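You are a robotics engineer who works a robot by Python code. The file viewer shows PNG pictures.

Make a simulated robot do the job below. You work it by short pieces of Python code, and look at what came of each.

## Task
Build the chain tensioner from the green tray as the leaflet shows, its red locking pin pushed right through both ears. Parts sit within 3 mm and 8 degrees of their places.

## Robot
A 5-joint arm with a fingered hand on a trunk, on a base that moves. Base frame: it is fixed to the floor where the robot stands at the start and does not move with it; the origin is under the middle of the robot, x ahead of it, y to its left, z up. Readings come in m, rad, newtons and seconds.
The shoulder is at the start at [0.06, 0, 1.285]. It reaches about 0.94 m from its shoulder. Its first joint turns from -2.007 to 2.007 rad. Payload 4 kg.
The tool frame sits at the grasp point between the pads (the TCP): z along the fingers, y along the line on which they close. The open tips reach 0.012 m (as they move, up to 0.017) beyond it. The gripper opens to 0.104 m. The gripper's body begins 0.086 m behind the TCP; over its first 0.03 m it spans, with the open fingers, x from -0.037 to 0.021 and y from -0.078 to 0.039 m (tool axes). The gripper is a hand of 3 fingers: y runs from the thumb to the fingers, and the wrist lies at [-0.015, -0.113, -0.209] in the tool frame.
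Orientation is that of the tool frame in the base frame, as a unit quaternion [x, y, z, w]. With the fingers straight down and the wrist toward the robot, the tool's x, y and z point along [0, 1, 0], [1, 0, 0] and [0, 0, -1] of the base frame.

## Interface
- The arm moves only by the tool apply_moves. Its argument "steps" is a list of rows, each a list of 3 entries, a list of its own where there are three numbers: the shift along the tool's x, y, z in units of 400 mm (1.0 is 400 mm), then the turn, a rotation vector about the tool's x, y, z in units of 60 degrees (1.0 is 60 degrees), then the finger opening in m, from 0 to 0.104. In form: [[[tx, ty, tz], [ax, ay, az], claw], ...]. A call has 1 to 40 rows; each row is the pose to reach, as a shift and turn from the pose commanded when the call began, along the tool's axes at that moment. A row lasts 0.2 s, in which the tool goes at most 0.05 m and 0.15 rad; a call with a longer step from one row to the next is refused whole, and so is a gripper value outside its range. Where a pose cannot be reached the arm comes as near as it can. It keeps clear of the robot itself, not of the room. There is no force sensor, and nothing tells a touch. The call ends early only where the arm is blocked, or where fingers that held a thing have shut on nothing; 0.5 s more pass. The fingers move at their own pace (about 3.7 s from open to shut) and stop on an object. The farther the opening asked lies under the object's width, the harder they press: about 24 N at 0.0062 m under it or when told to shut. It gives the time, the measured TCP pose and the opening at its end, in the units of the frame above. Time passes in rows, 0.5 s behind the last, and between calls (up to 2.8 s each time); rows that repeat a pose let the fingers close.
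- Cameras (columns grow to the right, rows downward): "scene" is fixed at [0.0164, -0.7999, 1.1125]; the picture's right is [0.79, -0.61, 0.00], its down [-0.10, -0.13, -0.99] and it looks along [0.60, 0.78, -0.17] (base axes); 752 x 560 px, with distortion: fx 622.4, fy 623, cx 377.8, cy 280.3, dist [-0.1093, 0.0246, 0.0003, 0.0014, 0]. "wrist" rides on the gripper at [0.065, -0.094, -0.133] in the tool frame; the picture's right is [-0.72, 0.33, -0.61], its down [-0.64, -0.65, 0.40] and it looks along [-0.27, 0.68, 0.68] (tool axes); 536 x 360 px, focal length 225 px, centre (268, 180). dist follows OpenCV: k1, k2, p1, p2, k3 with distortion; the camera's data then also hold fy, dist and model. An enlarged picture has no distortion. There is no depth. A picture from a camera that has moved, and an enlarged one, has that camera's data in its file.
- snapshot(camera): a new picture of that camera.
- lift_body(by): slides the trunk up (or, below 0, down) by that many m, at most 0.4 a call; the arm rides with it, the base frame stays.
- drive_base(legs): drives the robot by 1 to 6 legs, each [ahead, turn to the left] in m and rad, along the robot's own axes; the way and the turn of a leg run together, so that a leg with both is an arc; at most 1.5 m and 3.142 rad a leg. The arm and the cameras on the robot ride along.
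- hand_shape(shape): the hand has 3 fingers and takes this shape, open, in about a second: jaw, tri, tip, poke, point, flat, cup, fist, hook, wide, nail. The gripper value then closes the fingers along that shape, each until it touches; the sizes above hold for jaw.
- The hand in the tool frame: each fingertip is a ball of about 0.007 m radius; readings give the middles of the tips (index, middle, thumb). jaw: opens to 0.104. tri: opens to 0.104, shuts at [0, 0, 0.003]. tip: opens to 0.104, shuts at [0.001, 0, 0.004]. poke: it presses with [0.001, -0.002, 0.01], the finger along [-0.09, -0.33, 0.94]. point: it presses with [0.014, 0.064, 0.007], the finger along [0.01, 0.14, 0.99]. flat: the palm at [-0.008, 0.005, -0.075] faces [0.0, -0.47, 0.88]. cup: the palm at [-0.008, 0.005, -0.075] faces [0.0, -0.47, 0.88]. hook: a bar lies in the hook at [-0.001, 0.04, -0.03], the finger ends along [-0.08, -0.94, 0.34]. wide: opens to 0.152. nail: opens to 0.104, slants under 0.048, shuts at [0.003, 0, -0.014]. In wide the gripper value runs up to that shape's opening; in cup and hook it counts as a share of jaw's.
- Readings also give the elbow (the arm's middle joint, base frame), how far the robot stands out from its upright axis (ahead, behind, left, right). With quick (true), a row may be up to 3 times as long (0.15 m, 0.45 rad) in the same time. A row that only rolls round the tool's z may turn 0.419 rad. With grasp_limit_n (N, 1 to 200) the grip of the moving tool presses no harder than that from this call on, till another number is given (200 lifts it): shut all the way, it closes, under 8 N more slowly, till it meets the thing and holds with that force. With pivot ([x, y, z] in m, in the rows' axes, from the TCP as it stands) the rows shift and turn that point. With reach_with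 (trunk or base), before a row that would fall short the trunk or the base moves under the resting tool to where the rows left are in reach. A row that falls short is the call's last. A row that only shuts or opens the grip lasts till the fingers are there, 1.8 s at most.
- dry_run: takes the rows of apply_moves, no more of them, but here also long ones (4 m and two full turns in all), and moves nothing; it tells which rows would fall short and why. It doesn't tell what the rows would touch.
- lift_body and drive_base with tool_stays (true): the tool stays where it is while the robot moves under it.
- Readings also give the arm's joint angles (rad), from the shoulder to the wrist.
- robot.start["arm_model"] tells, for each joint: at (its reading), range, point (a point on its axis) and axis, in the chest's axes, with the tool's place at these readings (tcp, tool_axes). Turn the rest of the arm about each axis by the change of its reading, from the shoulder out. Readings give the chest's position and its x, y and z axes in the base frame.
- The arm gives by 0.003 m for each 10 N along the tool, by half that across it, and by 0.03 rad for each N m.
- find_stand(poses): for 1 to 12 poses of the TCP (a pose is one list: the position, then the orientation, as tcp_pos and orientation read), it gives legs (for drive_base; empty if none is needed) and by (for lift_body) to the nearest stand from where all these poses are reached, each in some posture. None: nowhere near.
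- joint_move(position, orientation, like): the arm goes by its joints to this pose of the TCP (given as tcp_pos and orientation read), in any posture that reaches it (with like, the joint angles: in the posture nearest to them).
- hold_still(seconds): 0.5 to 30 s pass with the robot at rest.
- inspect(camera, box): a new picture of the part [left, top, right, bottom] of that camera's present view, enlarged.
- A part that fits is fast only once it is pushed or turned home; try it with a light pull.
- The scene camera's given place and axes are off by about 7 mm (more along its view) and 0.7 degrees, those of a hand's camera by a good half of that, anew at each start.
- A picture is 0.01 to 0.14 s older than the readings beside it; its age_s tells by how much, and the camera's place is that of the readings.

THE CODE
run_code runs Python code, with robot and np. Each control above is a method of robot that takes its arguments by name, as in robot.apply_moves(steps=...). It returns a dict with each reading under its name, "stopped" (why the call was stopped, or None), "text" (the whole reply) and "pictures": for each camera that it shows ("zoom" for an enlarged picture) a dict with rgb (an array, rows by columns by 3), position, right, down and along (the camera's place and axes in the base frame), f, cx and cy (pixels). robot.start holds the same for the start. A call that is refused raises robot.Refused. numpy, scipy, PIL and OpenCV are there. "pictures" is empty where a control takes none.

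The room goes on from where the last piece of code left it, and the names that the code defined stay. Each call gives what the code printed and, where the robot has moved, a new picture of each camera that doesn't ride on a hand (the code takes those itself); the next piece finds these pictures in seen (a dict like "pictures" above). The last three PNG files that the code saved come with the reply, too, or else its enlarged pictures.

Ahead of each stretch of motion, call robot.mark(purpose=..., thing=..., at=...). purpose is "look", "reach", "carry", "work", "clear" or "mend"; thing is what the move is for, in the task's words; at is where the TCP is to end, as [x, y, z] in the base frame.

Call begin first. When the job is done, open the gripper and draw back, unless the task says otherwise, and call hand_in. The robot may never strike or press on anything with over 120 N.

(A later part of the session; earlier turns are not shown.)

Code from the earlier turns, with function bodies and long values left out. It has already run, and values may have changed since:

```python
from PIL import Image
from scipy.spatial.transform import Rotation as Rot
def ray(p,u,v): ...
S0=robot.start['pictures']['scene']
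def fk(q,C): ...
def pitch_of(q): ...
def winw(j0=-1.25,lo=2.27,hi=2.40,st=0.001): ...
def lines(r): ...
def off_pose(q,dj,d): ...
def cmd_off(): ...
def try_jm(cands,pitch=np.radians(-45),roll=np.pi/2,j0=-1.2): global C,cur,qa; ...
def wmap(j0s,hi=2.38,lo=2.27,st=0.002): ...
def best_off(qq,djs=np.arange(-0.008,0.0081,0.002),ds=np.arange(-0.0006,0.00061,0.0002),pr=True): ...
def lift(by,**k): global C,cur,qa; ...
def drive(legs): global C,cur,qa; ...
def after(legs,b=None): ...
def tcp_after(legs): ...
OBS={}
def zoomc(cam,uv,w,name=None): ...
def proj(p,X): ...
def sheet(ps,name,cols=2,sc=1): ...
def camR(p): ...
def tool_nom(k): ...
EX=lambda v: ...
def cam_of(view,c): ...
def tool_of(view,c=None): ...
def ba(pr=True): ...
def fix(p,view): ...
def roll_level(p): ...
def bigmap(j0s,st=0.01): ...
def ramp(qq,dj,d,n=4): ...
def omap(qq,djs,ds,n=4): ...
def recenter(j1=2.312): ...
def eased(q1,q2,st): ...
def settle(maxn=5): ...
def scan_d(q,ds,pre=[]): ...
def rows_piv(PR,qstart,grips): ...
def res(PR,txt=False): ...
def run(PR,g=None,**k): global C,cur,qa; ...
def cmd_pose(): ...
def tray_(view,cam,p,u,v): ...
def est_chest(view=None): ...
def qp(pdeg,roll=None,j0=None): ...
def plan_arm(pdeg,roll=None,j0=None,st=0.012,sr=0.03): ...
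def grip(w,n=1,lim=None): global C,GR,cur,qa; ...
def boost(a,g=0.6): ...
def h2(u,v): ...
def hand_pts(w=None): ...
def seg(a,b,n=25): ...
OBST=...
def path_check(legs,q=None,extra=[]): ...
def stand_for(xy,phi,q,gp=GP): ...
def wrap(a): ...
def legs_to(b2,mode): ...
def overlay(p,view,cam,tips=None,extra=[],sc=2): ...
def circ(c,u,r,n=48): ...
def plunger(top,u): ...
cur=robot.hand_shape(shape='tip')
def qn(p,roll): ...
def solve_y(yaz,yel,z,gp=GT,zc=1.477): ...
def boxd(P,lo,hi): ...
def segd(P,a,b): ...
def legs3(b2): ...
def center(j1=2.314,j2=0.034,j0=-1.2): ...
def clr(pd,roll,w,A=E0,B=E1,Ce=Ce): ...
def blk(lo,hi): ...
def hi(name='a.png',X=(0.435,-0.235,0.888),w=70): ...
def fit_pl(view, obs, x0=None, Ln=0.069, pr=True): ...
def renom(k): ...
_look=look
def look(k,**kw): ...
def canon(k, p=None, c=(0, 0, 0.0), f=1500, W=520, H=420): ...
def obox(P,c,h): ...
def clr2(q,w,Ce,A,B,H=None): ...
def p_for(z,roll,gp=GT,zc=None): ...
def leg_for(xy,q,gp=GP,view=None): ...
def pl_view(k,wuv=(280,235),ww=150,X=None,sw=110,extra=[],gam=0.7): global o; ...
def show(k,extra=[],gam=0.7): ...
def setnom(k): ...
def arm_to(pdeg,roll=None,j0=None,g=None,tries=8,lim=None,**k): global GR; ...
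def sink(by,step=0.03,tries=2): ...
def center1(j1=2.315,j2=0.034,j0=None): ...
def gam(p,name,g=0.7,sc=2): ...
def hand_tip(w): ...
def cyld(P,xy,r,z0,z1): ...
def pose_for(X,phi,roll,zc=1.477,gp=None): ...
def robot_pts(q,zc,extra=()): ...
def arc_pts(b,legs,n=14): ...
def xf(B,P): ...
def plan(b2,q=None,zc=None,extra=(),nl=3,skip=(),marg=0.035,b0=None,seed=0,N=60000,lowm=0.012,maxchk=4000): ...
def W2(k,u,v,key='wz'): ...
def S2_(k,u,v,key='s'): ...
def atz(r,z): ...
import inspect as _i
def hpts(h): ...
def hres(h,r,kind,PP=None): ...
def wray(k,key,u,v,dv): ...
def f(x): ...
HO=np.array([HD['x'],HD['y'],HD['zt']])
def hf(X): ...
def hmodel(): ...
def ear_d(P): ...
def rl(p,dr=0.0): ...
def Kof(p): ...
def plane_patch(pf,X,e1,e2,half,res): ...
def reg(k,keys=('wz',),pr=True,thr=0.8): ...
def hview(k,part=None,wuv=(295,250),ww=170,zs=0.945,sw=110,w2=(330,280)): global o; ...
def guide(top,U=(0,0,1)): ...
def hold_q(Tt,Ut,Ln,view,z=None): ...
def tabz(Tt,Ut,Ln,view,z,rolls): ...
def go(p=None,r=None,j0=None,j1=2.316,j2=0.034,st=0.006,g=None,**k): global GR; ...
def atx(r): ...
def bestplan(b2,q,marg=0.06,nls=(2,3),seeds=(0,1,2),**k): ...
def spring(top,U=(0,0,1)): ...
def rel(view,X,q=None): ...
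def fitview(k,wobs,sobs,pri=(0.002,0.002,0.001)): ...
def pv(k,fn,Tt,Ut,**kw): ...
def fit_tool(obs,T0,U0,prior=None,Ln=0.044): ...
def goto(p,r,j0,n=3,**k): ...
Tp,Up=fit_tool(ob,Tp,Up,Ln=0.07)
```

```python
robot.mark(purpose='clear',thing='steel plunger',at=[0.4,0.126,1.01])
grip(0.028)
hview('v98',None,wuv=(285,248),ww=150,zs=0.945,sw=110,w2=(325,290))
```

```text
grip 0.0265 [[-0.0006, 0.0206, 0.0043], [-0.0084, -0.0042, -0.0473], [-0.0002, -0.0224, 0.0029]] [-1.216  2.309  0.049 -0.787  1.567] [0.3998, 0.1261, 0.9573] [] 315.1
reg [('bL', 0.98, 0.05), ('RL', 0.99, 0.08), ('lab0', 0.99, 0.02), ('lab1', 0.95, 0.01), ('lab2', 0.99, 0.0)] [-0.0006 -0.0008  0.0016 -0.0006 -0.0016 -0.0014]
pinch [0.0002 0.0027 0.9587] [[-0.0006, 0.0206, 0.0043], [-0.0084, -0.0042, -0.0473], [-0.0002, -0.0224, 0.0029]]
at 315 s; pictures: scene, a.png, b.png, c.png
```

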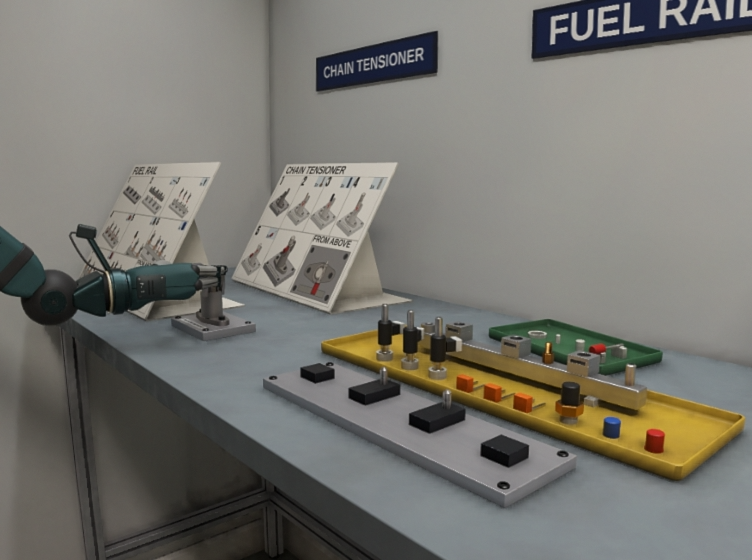

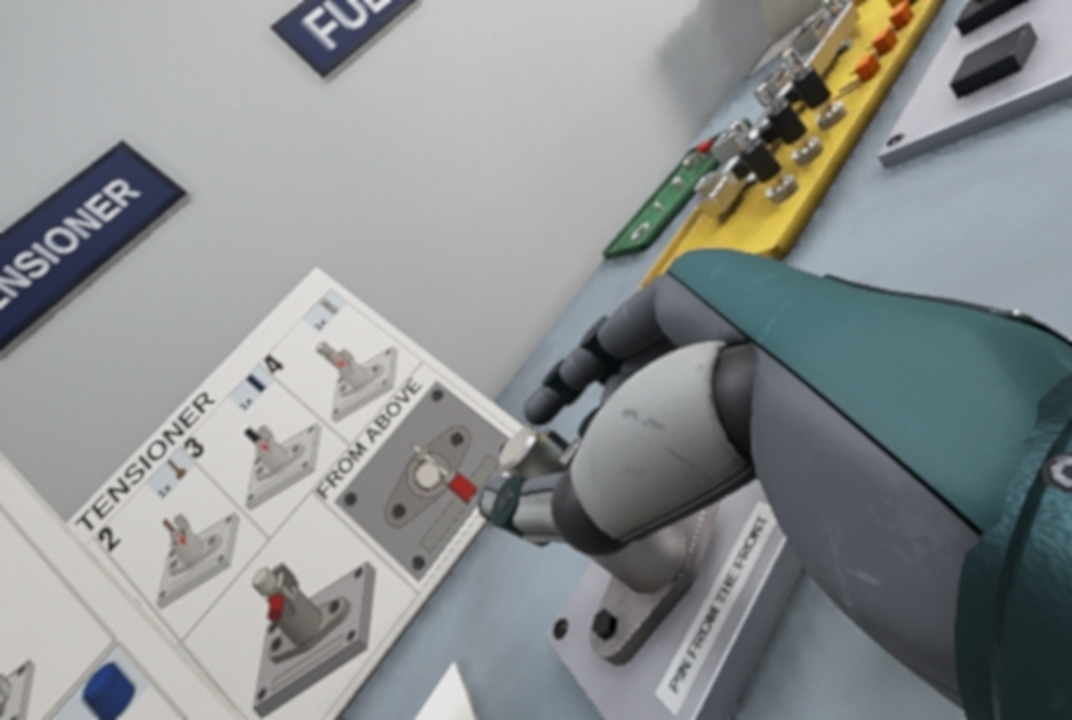

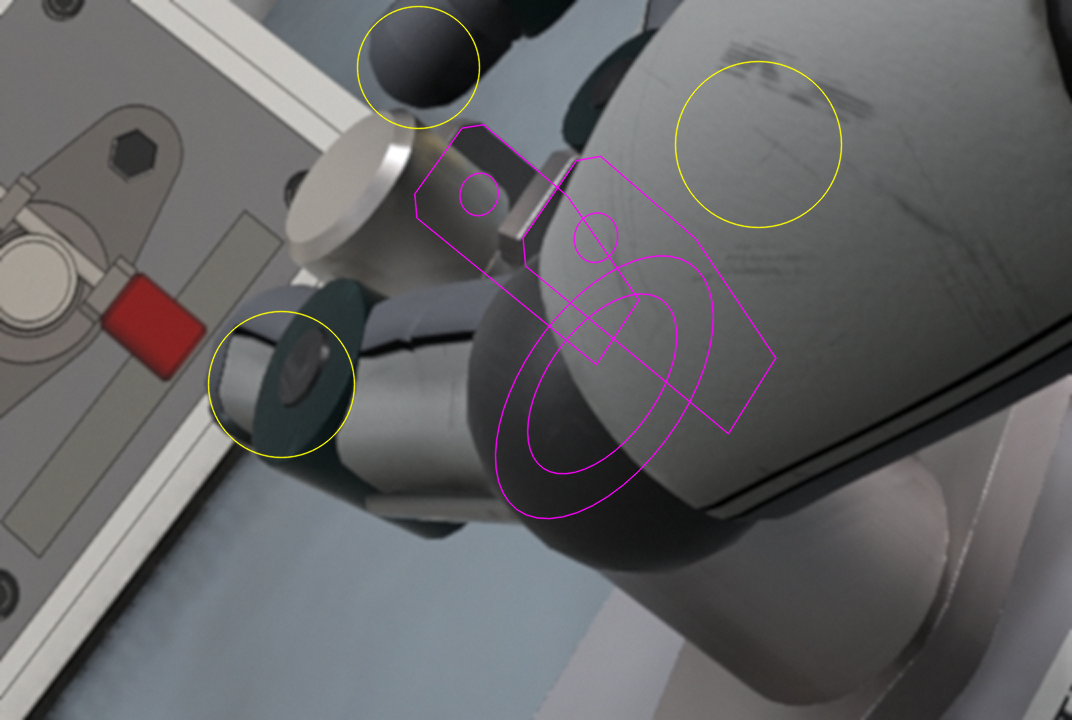

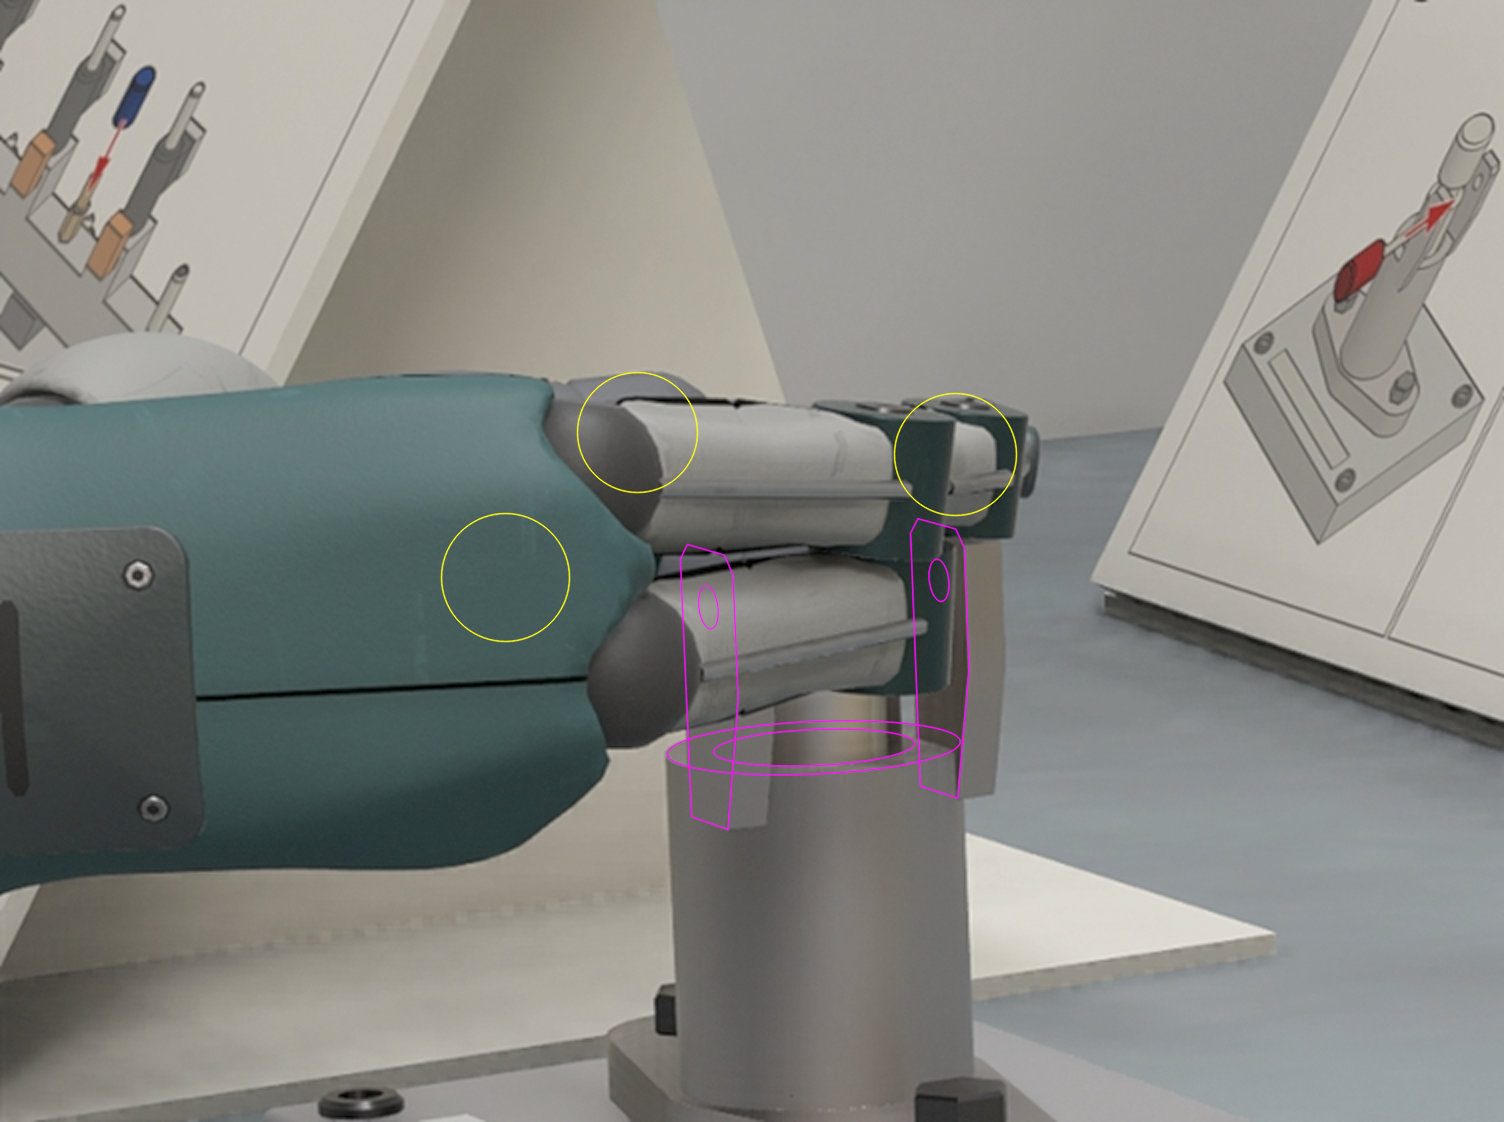

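```python
ok=sink(0.053,step=0.019);print(ok)
hview('v99',None,wuv=(310,272),ww=130,zs=0.94,sw=110,w2=(330,296))
show('v99',plunger([HO[0],HO[1],0.9622],np.array([0,0,1.])))
```

```text
lift 0.017666666666666667 [-1.216  2.299  0.068 -0.798  1.567] [0.3999, 0.1261, 0.9572] [-0.3567, 0.1995, 1.4239] [-0.936, 0.054] ["stopped: the arm was blocked (arm near the robot's body); the commanded pose is now the measured one"]
[-1.216  2.306  0.056 -0.791  1.567] pitch 0.0 [0.3995, 0.1254, 0.9587] 0.0265 []
lift 0.018 [-1.215  2.306  0.052 -0.787  1.567] [0.4003, 0.1257, 0.9756] [-0.3573, 0.1995, 1.4418] [-0.954, 0.036] []
lift 0.018 [-1.216  2.311  0.04  -0.78   1.567] [0.4004, 0.1264, 0.9948] [-0.356, 0.1991, 1.4582] [-0.972, 0.018] []
lift 0.018 [-1.215  2.313  0.04  -0.782  1.567] [0.3999, 0.1254, 1.012] [-0.3557, 0.199, 1.4772] [-0.99, 0.0] []
True
reg [('bR', 0.99, 0.05), ('bL', 0.99, 0.05), ('RL', 1.0, 0.02), ('lab1', 0.98, 0.04), ('lab2', 0.99, 0.04)] [ 0.001  -0.0006  0.0017 -0.001  -0.0012 -0.0011]
pinch [0.0009 0.0024 1.0136] [[-0.0006, 0.0206, 0.0043], [-0.0084, -0.0042, -0.0473], [-0.0002, -0.0224, 0.0029]]
at 321 s; pictures: scene, a.png, b.png, c.png
```

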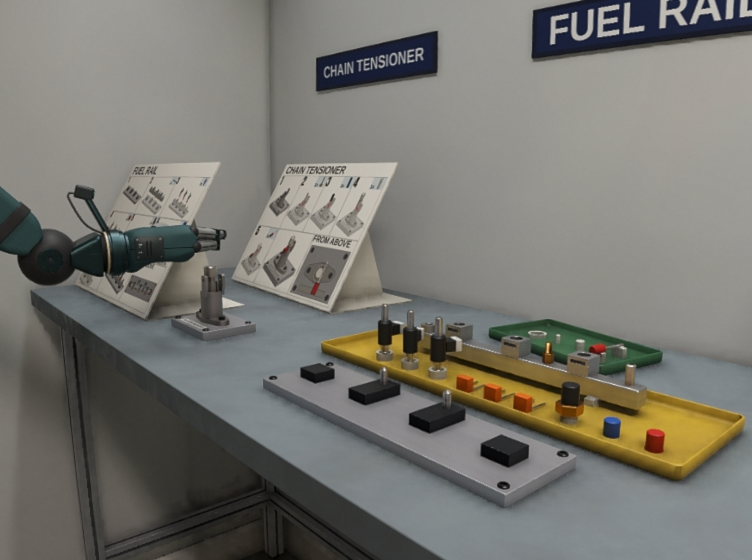

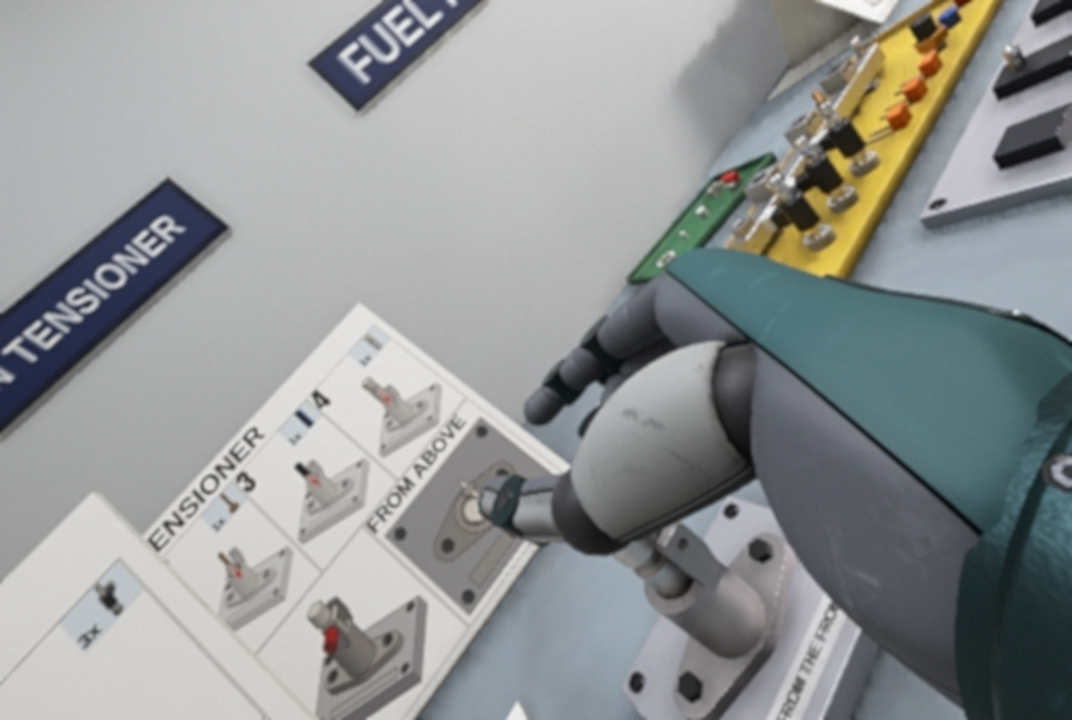

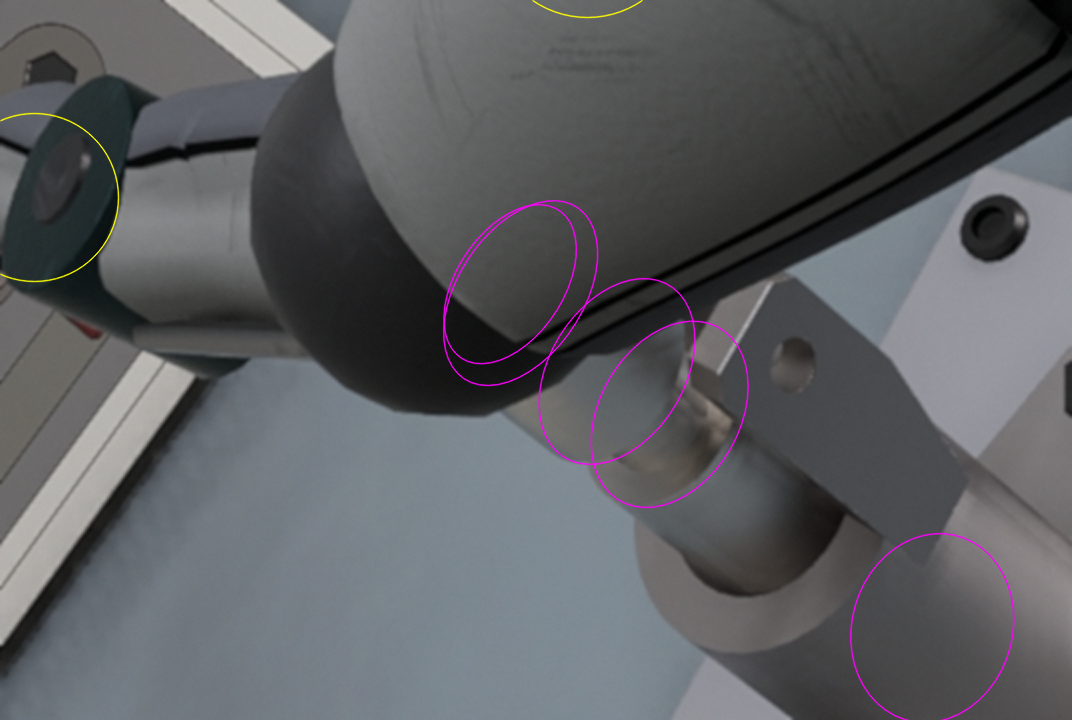

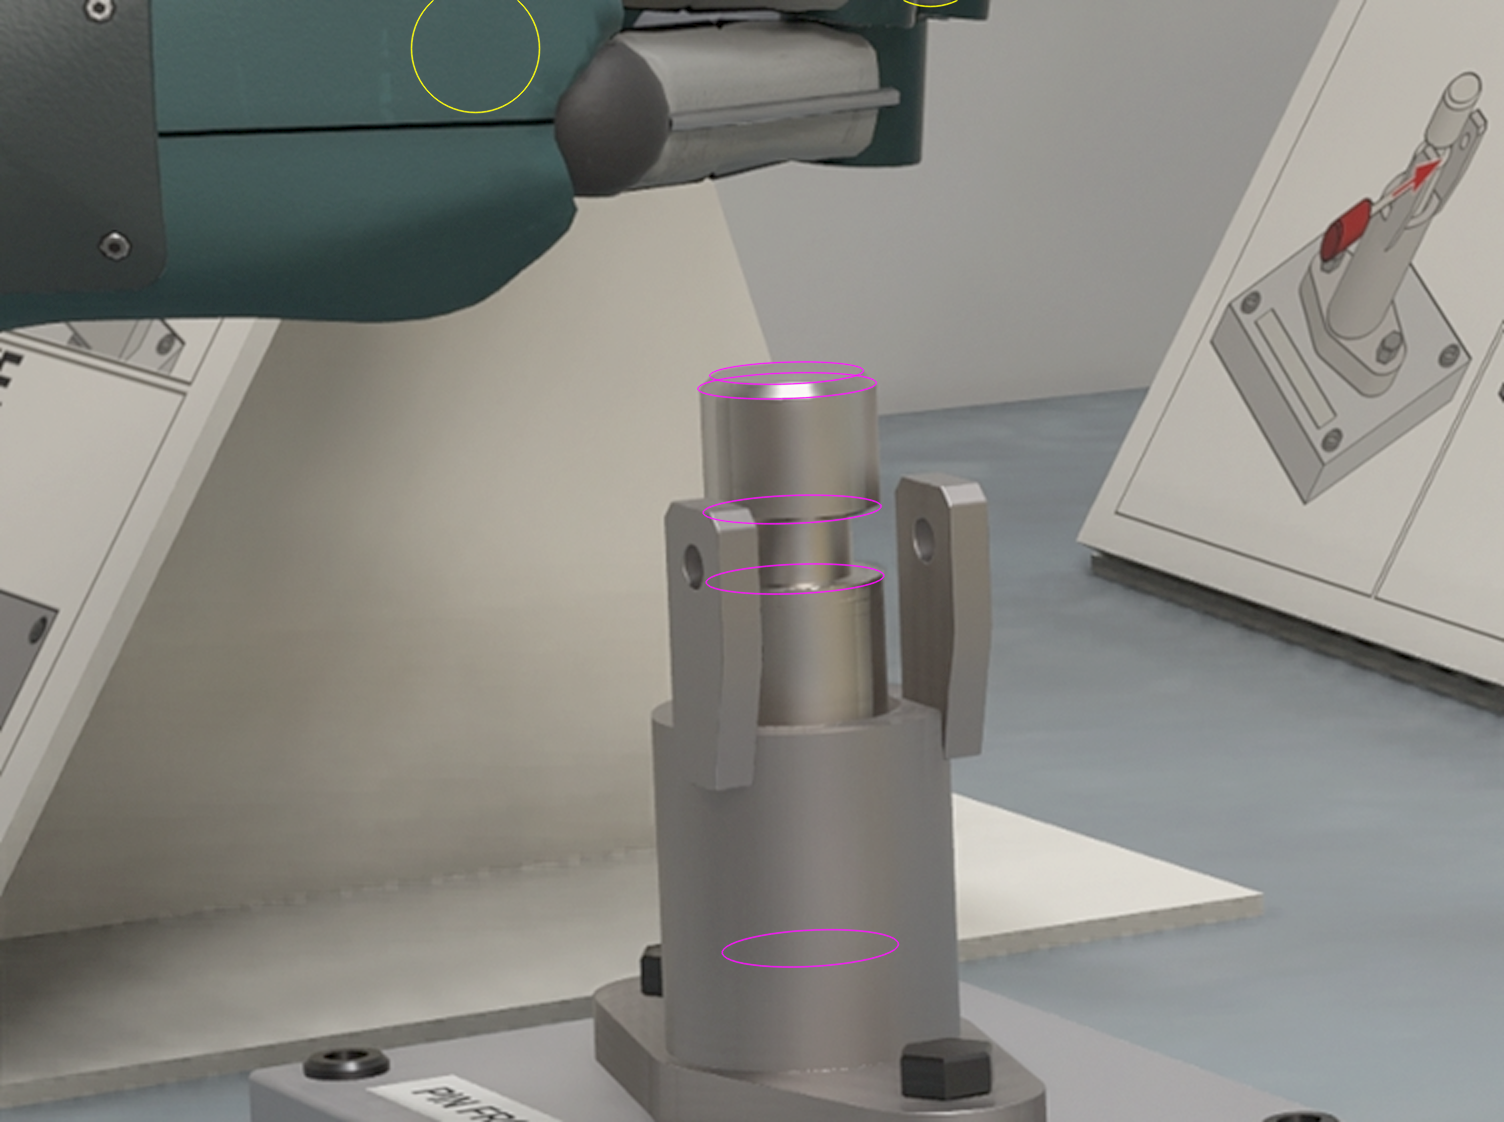

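```python
s=robot.snapshot(camera='scene')['pictures']['scene'];Image.fromarray(s['rgb']).save('a.png')
zp=zoomc('scene',proj(fix(S0,'S'),[0.755,-0.352,0.88]),110,'b.png')
w=robot.snapshot(camera='wrist')['pictures']['wrist'];Image.fromarray(w['rgb']).resize((1072,720)).save('c.png')
import os;print([f for f in os.listdir('.') if f.endswith('png')])
print(cur['text'])
```

```text
['a.png', 'c.png', 'd.png', 'b.png']
clock: 320.6
tcp_pos: [0.3999, 0.1254, 1.012]
orientation: [0.679, 0.202, 0.677, -0.2]
gripper_width: 0.0265
shape: tip
fingertips: [[-0.0006, 0.0206, 0.0043], [-0.0084, -0.0042, -0.0473], [-0.0002, -0.0224, 0.0029]]
joint angles: [-1.215, 2.313, 0.0, 0.04, 0.0, -0.782, 1.567]
elbow: [-0.1156, 0.1243, 1.2192]
trunk travel left (down, up): [-0.99, 0.0]
robot x, y, heading: [-0.3545, 0.1983, -1.282]
stands out: [0.349, 0.286, 0.726, 0.326]
chest position: [-0.3557, 0.199, 1.4772]
chest axes: [[0.2815, -0.9596, -0.0001], [0.9596, 0.2815, -0.0004], [0.0004, 0.0001, 1.0]]
at 321 s; pictures: a.png, b.png, c.png
```

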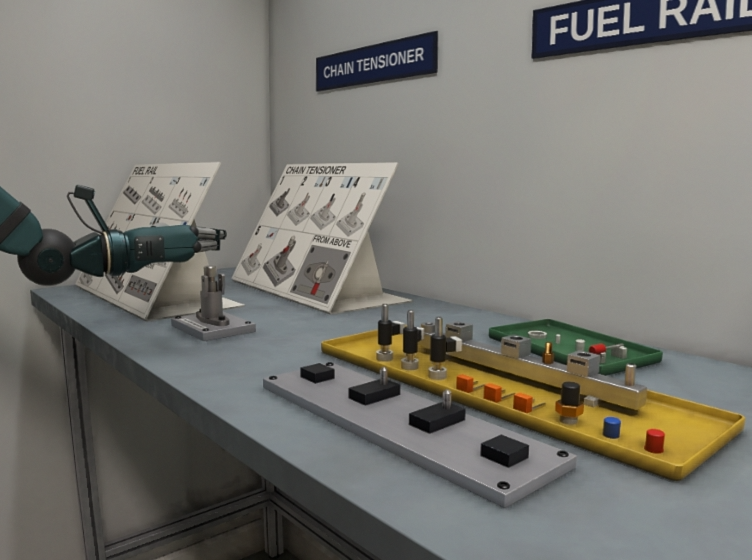

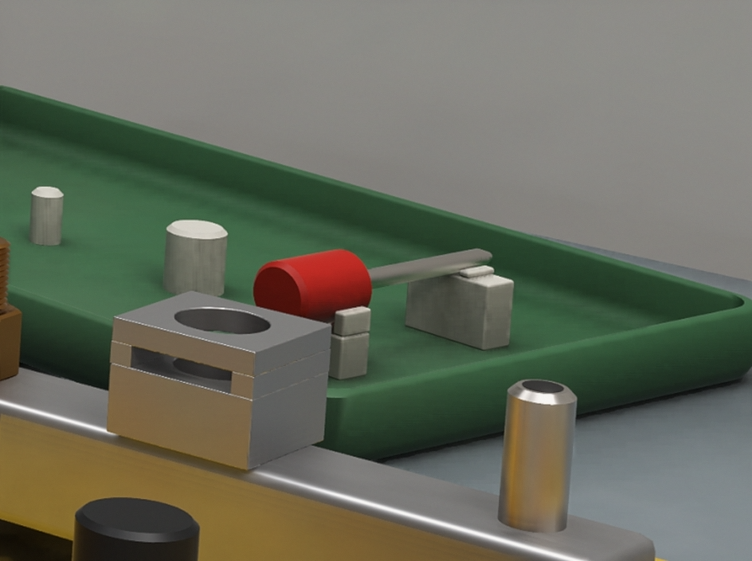

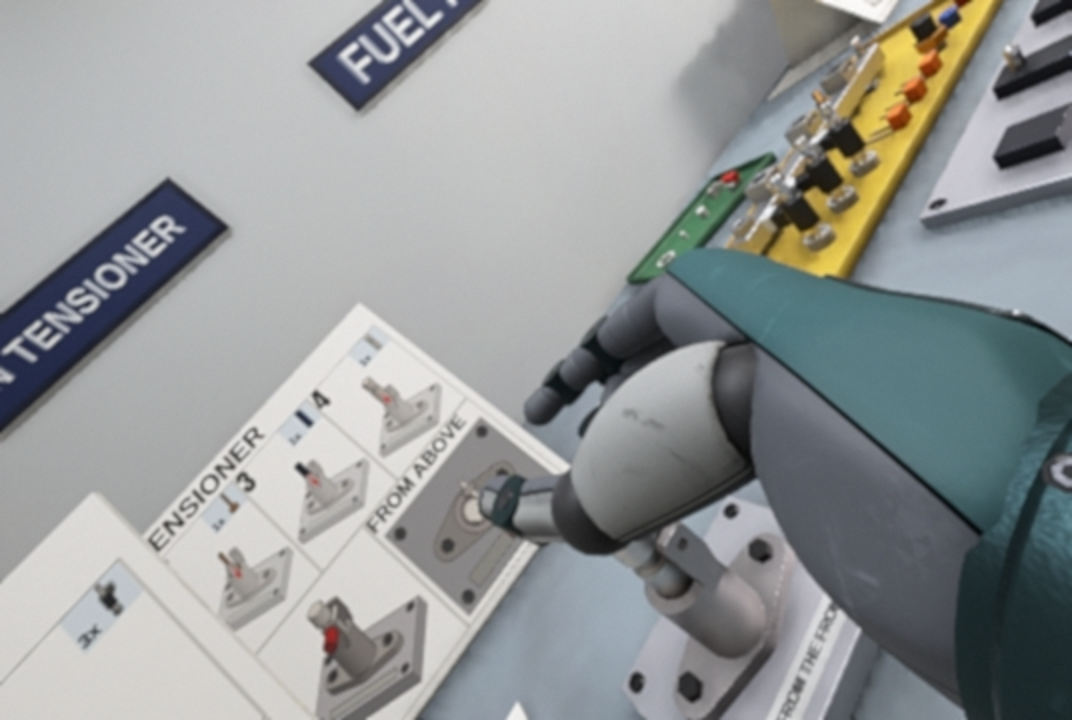

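```python
zp=zoomc('scene',(310,235),190,'a.png')
zp=zoomc('scene',(295,268),125,'b.png')
zp=zoomc('wrist',(205,275),230,'c.png')
Image.fromarray(zp['rgb']).resize((1072,720),Image.LANCZOS).save('c.png')
```

```text
at 321 s; pictures: a.png, b.png, c.png
```

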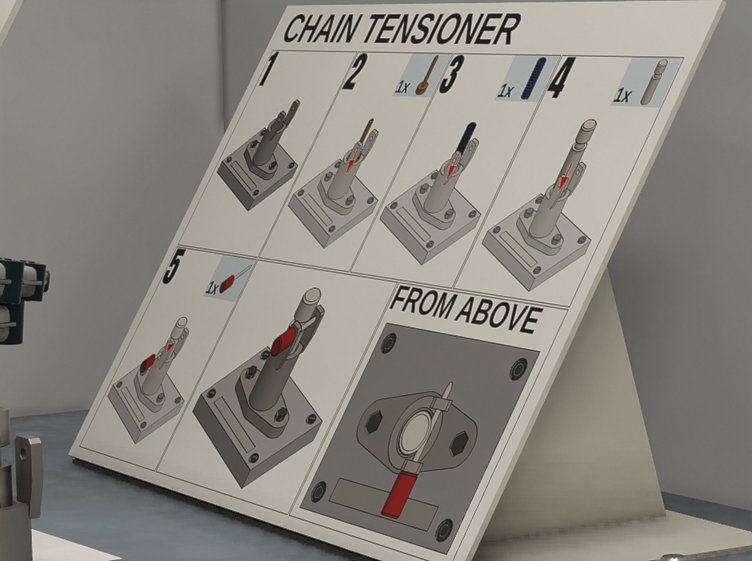

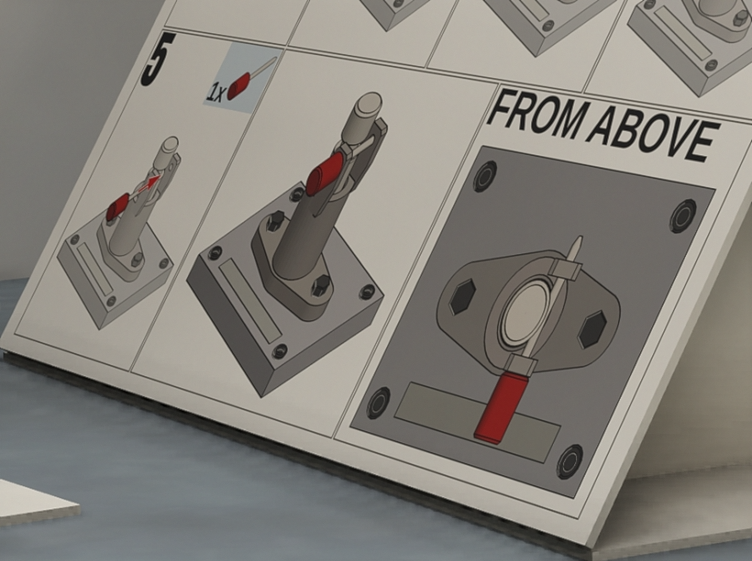

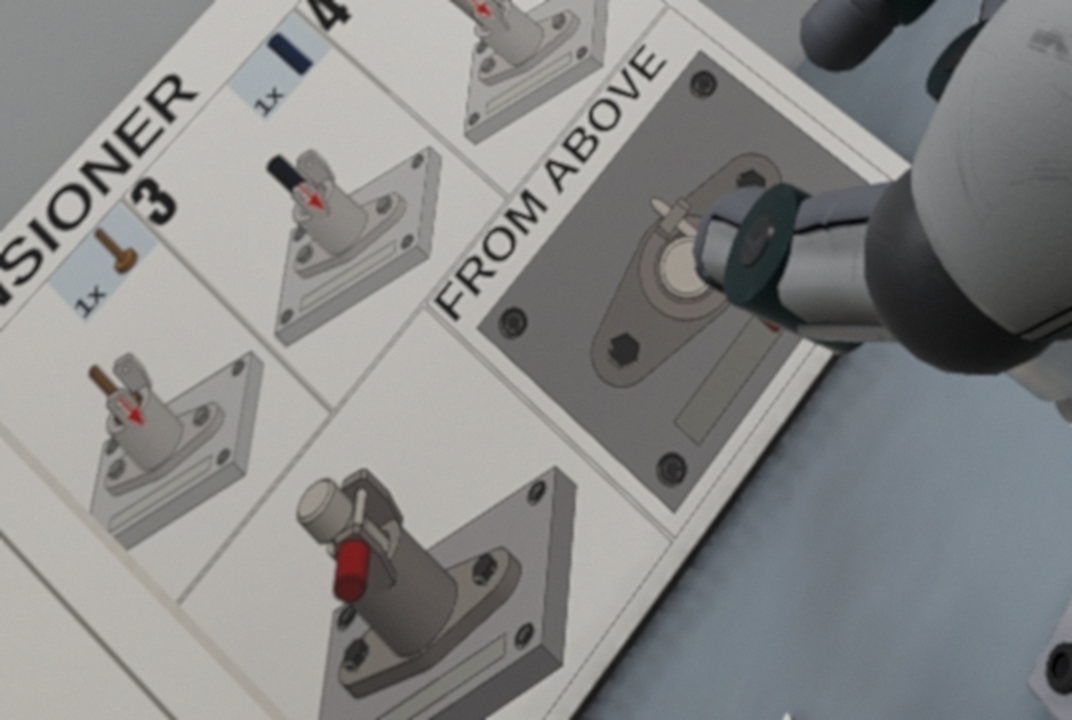

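```python
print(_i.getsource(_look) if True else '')
for k,v in OBS.items():
    try:
        pt,Rt=tool_of(k);print(k,list(v.keys()) if k in('v20','v99') else '',pt.round(3),end=' | ')
    except Exception as e:print(k,'?',end=' | ')
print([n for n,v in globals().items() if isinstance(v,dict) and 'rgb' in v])
```

```text
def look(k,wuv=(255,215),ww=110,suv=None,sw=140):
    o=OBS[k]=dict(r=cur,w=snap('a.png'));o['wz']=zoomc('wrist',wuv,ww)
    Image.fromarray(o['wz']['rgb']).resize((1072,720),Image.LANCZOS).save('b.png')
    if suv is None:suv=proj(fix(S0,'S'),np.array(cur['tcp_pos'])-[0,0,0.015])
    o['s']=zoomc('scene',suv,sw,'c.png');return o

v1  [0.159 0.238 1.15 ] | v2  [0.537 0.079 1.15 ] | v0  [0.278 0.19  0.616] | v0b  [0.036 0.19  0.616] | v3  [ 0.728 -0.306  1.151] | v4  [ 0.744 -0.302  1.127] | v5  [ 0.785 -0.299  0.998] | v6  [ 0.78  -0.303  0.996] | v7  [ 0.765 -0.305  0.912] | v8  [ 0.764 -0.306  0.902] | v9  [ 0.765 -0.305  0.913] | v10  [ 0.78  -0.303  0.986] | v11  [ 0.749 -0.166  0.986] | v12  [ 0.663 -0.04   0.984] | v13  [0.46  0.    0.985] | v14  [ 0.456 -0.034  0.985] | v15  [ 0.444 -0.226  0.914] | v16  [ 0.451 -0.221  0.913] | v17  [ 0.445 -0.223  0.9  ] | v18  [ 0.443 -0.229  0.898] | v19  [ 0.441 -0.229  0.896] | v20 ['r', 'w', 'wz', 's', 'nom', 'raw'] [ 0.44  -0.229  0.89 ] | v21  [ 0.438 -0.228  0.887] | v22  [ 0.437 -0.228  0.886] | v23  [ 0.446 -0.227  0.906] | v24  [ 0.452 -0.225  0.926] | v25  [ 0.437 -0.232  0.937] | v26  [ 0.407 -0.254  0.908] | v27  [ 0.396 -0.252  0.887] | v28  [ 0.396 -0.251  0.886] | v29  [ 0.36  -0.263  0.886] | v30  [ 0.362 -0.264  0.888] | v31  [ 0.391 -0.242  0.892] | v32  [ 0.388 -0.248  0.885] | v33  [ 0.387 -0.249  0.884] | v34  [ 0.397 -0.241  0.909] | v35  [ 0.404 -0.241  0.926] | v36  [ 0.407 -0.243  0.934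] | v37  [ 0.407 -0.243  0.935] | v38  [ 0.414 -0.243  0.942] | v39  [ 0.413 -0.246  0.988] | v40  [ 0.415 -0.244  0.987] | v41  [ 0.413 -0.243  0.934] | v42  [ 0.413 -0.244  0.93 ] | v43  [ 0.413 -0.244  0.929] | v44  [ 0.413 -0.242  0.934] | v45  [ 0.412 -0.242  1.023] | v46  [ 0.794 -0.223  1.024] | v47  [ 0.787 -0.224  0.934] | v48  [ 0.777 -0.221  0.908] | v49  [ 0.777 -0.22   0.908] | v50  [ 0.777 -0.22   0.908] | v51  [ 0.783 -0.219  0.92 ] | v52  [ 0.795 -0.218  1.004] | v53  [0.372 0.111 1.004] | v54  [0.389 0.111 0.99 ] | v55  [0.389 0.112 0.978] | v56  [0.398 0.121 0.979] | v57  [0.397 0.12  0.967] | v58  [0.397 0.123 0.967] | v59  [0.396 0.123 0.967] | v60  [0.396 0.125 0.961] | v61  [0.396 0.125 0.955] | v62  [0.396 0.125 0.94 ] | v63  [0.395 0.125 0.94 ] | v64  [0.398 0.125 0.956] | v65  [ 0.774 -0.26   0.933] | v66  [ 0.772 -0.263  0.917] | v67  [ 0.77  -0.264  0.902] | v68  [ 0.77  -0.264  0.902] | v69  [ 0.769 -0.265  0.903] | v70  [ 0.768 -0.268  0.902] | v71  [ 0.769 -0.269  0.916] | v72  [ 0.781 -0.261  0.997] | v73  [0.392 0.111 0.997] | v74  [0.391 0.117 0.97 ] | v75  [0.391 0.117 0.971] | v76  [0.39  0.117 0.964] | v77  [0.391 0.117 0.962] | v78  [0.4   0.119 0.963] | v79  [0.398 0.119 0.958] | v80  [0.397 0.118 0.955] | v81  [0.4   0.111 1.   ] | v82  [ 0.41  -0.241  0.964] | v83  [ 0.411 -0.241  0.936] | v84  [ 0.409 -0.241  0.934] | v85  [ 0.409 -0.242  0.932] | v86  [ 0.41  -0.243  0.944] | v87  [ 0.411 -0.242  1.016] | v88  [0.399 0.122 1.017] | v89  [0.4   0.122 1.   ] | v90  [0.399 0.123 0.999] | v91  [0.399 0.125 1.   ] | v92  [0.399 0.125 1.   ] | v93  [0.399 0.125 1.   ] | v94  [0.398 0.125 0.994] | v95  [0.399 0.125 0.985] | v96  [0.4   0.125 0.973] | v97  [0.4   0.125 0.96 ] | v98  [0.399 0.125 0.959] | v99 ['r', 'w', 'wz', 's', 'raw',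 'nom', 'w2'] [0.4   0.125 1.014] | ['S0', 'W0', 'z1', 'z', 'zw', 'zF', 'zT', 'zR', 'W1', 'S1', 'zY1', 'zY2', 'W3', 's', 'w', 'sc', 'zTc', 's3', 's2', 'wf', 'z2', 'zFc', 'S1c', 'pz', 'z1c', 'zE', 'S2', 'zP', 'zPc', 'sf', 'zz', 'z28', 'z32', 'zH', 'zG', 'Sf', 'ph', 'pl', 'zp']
at 321 s; pictures: none, as the robot has not moved
```

```python
ims=[]
for n in ['S1','sc','s3','s2','S2','sf','Sf','S1c']:
    v=globals()[n];im=Image.fromarray(v['rgb']).resize((376,280));ImageDraw.Draw(im).text((5,5),n,fill=(255,255,0));ims.append(np.array(im))
Image.fromarray(np.vstack([np.hstack(ims[:4]),np.hstack(ims[4:])])).save('a.png')
ims=[]
for n in ['zP','zPc','zT','zTc']:
    v=globals()[n];im=Image.fromarray(v['rgb']).resize((670,470));ImageDraw.Draw(im).text((5,5),n,fill=(255,255,0));ims.append(np.array(im))
Image.fromarray(np.vstack([np.hstack(ims[:2]),np.hstack(ims[2:])])).save('b.png')
print({k:(len(v),v.min(0).round(3),v.max(0).round(3)) for k,v in OBST.items()})
print([(k,np.round(v['r']['robot x, y, heading'],3).tolist()) for k,v in OBS.items() if k in('v2','v3','v5','v11','v12','v46','v65')])
```

```text
Traceback (most recent call last):
  File "code253", line 4, in <module>
    v=globals()[n];im=Image.fromarray(v['rgb']).resize((376,280));ImageDraw.Draw(im).text((5,5),n,fill=(255,255,0));ims.append(np.array(im))
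                                                                  ^^^^^^^^^
NameError: name 'ImageDraw' is not defined
at 321 s; pictures: none, as the robot has not moved
```

```python
from PIL import ImageDraw
ims=[]
for n in ['S1','sc','s3','s2','S2','sf','Sf','S1c']:
    v=globals()[n];im=Image.fromarray(v['rgb']).resize((376,280));ImageDraw.Draw(im).text((5,5),n,fill=(255,255,0));ims.append(np.array(im))
Image.fromarray(np.vstack([np.hstack(ims[:4]),np.hstack(ims[4:])])).save('a.png')
ims=[]
for n in ['zP','zPc','zT','zTc']:
    v=globals()[n];im=Image.fromarray(v['rgb']).resize((670,470));ImageDraw.Draw(im).text((5,5),n,fill=(255,255,0));ims.append(np.array(im))
Image.fromarray(np.vstack([np.hstack(ims[:2]),np.hstack(ims[2:])])).save('b.png')
print({k:(len(v),v.min(0).round(3),v.max(0).round(3)) for k,v in OBST.items()})
print([(k,np.round(v['r']['robot x, y, heading'],3).tolist()) for k,v in OBS.items() if k in('v2','v3','v5','v11','v12','v46','v65')])
```

```text
{'leafFR': (50, array([0.334, 0.248, 0.86 ]), array([0.476, 0.66 , 1.125])), 'leafCT': (50, array([0.622, 0.102, 0.86 ]), array([0.761, 0.55 , 1.125])), 'inj': (24, array([ 0.518, -0.27 ,  0.86 ]), array([ 0.523, -0.172,  0.937])), 'rail': (259, array([ 0.592, -0.49 ,  0.885]), array([ 0.632, -0.133,  0.913])), 'housing': (24, array([0.383, 0.113, 0.88 ]), array([0.419, 0.142, 0.948])), 'wall': (320, array([ 0.85, -0.6 ,  0.9 ]), array([0.915, 0.52 , 1.05 ])), 'plunger': (30, array([ 0.401, -0.25 ,  0.88 ]), array([ 0.422, -0.23 ,  0.943])), 'cam': (28, array([-0.034, -0.85 ,  0.9  ]), array([ 0.066, -0.75 ,  1.2  ])), 'right': (840, array([ 0.32, -1.3 ,  0.9 ]), array([ 0.9 , -0.6 ,  1.13])), 'lwall': (980, array([-1.2  ,  0.599,  0.9  ]), array([0.87 , 0.717, 1.29 ]))}
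[('v2', [0.032, -0.411, -0.395]), ('v3', [0.033, -0.41, -1.02]), ('v5', [0.033, -0.41, -1.02]), ('v11', [0.028, -0.402, -0.862]), ('v12', [-0.026, -0.358, -0.733]), ('v46', [0.05, -0.354, -0.994]), ('v65', [0.026, -0.309, -1.121])]
at 321 s; pictures: a.png, b.png
```

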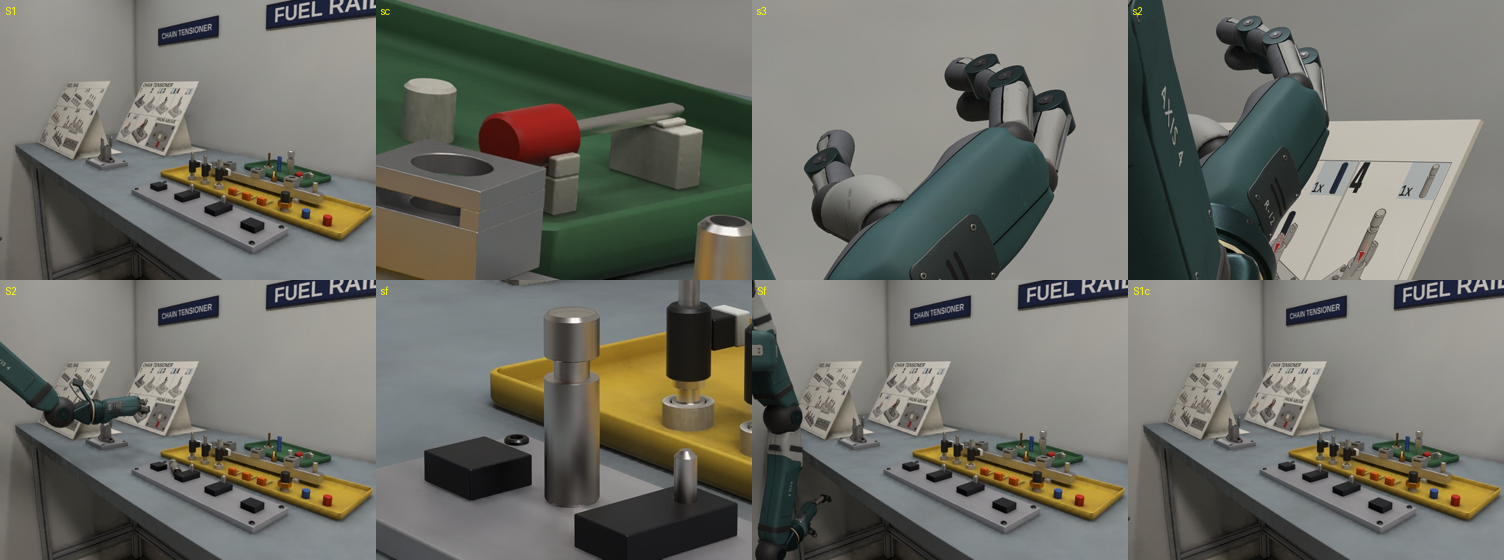

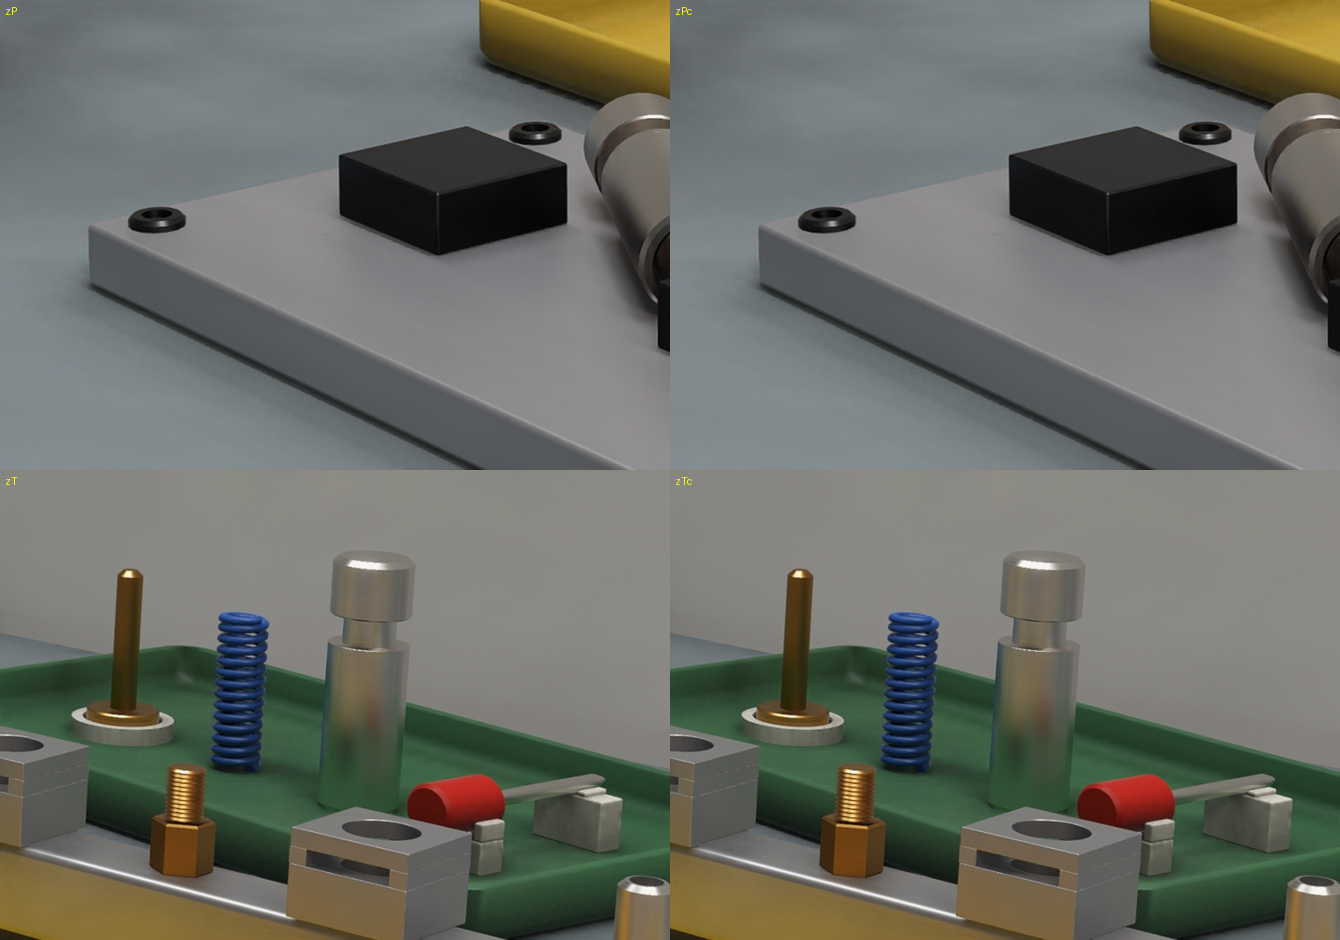

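```python
OBST.pop('plunger',None)
OBST['housing']=np.r_[OBST['housing'],circ(np.r_[HO[:2],0.9622],np.array([0,0,1.]),0.0095,12)]
PR_=np.array([0.7267,-0.3484,0.8807]);PU=np.array([np.cos(np.radians(-8)),np.sin(np.radians(-8)),0])
S0f=fix(S0,'S')
for uv,z in (((68,335),0.82),((66,335),0.80),((272,505),0.3)):print(atz(ray(S0f,*uv),z))
def edge_clear(b):
    Rb=Rot.from_euler('z',b[2]).as_matrix()[:2,:2];K=b[:2]+np.array([[1,1],[1,-1],[-1,1],[-1,-1]])*[0.075,0.075]@Rb.T
    return (0.2426-0.0538*(K[:,1]-0.17)-K[:,0]).min()
X=PR_+PU*0.011+[0,0,0.003]
for phi in (-25,-30,-34,-38):
  for r in (1.1,1.25,1.4,1.57):
    q,b,Cc=pose_for(X,phi,r);p,R=fk(q,Cc);H=hand_tip(0.028);P=p+H[:,:3]@R.T
    cl={k:round(float((np.linalg.norm(P[:,None]-OBST[k][None],axis=2)-H[:,3:]).min()),4) for k in ('rail','inj')}
    u=R.T@PU
    print(phi,r,'p %.1f'%np.degrees(pitch_of(q)),b.round(3),'edge %.3f'%edge_clear(b),cl,'skew %.1f beta %.1f ytilt %.1f'%(np.degrees(np.arcsin(u[1])),np.degrees(np.arctan2(u[0],u[2])),np.degrees(np.arcsin(R[2,1]))))
z=zoomc('scene',(130,250),250);im=Image.fromarray(z['rgb']).resize((1504,1120),Image.LANCZOS);d=ImageDraw.Draw(im)
pt,Rt=tool_of('v99');zf=fix(z,'S')
for h in hand_tip(0.0265):
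    Xc=pt+Rt@h[:3];uv=(proj(zf,Xc)+0.5)*2-0.5;rr=h[3]/((Xc-zf['position'])@zf['along'])*zf['f']*2;d.ellipse([uv[0]-rr,uv[1]-rr,uv[0]+rr,uv[1]+rr],outline=(255,255,0))
im.save('a.png')
```

```text
[0.2267 0.3819 0.82  ]
[0.237  0.4653 0.8   ]
[0.6689 0.465  0.3   ]
-25 1.1 p 27.8 [ 0.079 -0.026 -1.636] edge 0.090 {'rail': 0.0115, 'inj': 0.0282} skew 27.6 beta 36.7 ytilt 2.3
-25 1.25 p 29.3 [ 0.079 -0.027 -1.636] edge 0.090 {'rail': 0.0067, 'inj': 0.0282} skew 23.5 beta 35.8 ytilt -4.3
-25 1.4 p 30.8 [ 0.079 -0.026 -1.636] edge 0.090 {'rail': 0.0008, 'inj': 0.0279} skew 19.3 beta 34.3 ytilt -11.0
-25 1.57 p 32.4 [ 0.08  -0.024 -1.636] edge 0.090 {'rail': -0.0054, 'inj': 0.0272} skew 14.7 beta 31.9 ytilt -18.8
-30 1.1 p 27.8 [ 0.11   0.03  -1.724] edge 0.051 {'rail': 0.0119, 'inj': 0.0236} skew 22.6 beta 37.0 ytilt 2.3
-30 1.25 p 29.3 [ 0.11   0.03  -1.724] edge 0.051 {'rail': 0.0059, 'inj': 0.0236} skew 18.5 beta 35.4 ytilt -4.3
-30 1.4 p 30.8 [ 0.11   0.03  -1.724] edge 0.051 {'rail': 0.0001, 'inj': 0.0235} skew 14.4 beta 33.3 ytilt -11.0
-30 1.57 p 32.4 [ 0.111  0.032 -1.724] edge 0.050 {'rail': -0.0059, 'inj': 0.0234} skew 9.9 beta 30.3 ytilt -18.8
-34 1.1 p 27.8 [ 0.138  0.073 -1.793] edge 0.017 {'rail': 0.0122, 'inj': 0.024} skew 18.6 beta 37.2 ytilt 2.3
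-34 1.25 p 29.3 [ 0.138  0.072 -1.793] edge 0.017 {'rail': 0.0062, 'inj': 0.0239} skew 14.5 beta 35.0 ytilt -4.3
-34 1.4 p 30.8 [ 0.138  0.073 -1.793] edge 0.017 {'rail': 0.0005, 'inj': 0.0241} skew 10.5 beta 32.5 ytilt -11.0
-34 1.57 p 32.4 [ 0.139  0.075 -1.793] edge 0.016 {'rail': -0.0039, 'inj': 0.0244} skew 6.2 beta 28.9 ytilt -18.8
-38 1.1 p 27.8 [ 0.169  0.113 -1.863] edge -0.019 {'rail': 0.013, 'inj': 0.0279} skew 14.6 beta 37.3 ytilt 2.3
-38 1.25 p 29.3 [ 0.169  0.113 -1.863] edge -0.019 {'rail': 0.0072, 'inj': 0.0279} skew 10.5 beta 34.7 ytilt -4.3
-38 1.4 p 30.8 [ 0.169  0.114 -1.863] edge -0.020 {'rail': 0.0012, 'inj': 0.0282} skew 6.6 beta 31.7 ytilt -11.0
-38 1.57 p 32.4 [ 0.17   0.116 -1.863] edge -0.021 {'rail': -0.0058, 'inj': 0.0283} skew 2.4 beta 27.7 ytilt -18.8
at 321 s; pictures: a.png
```

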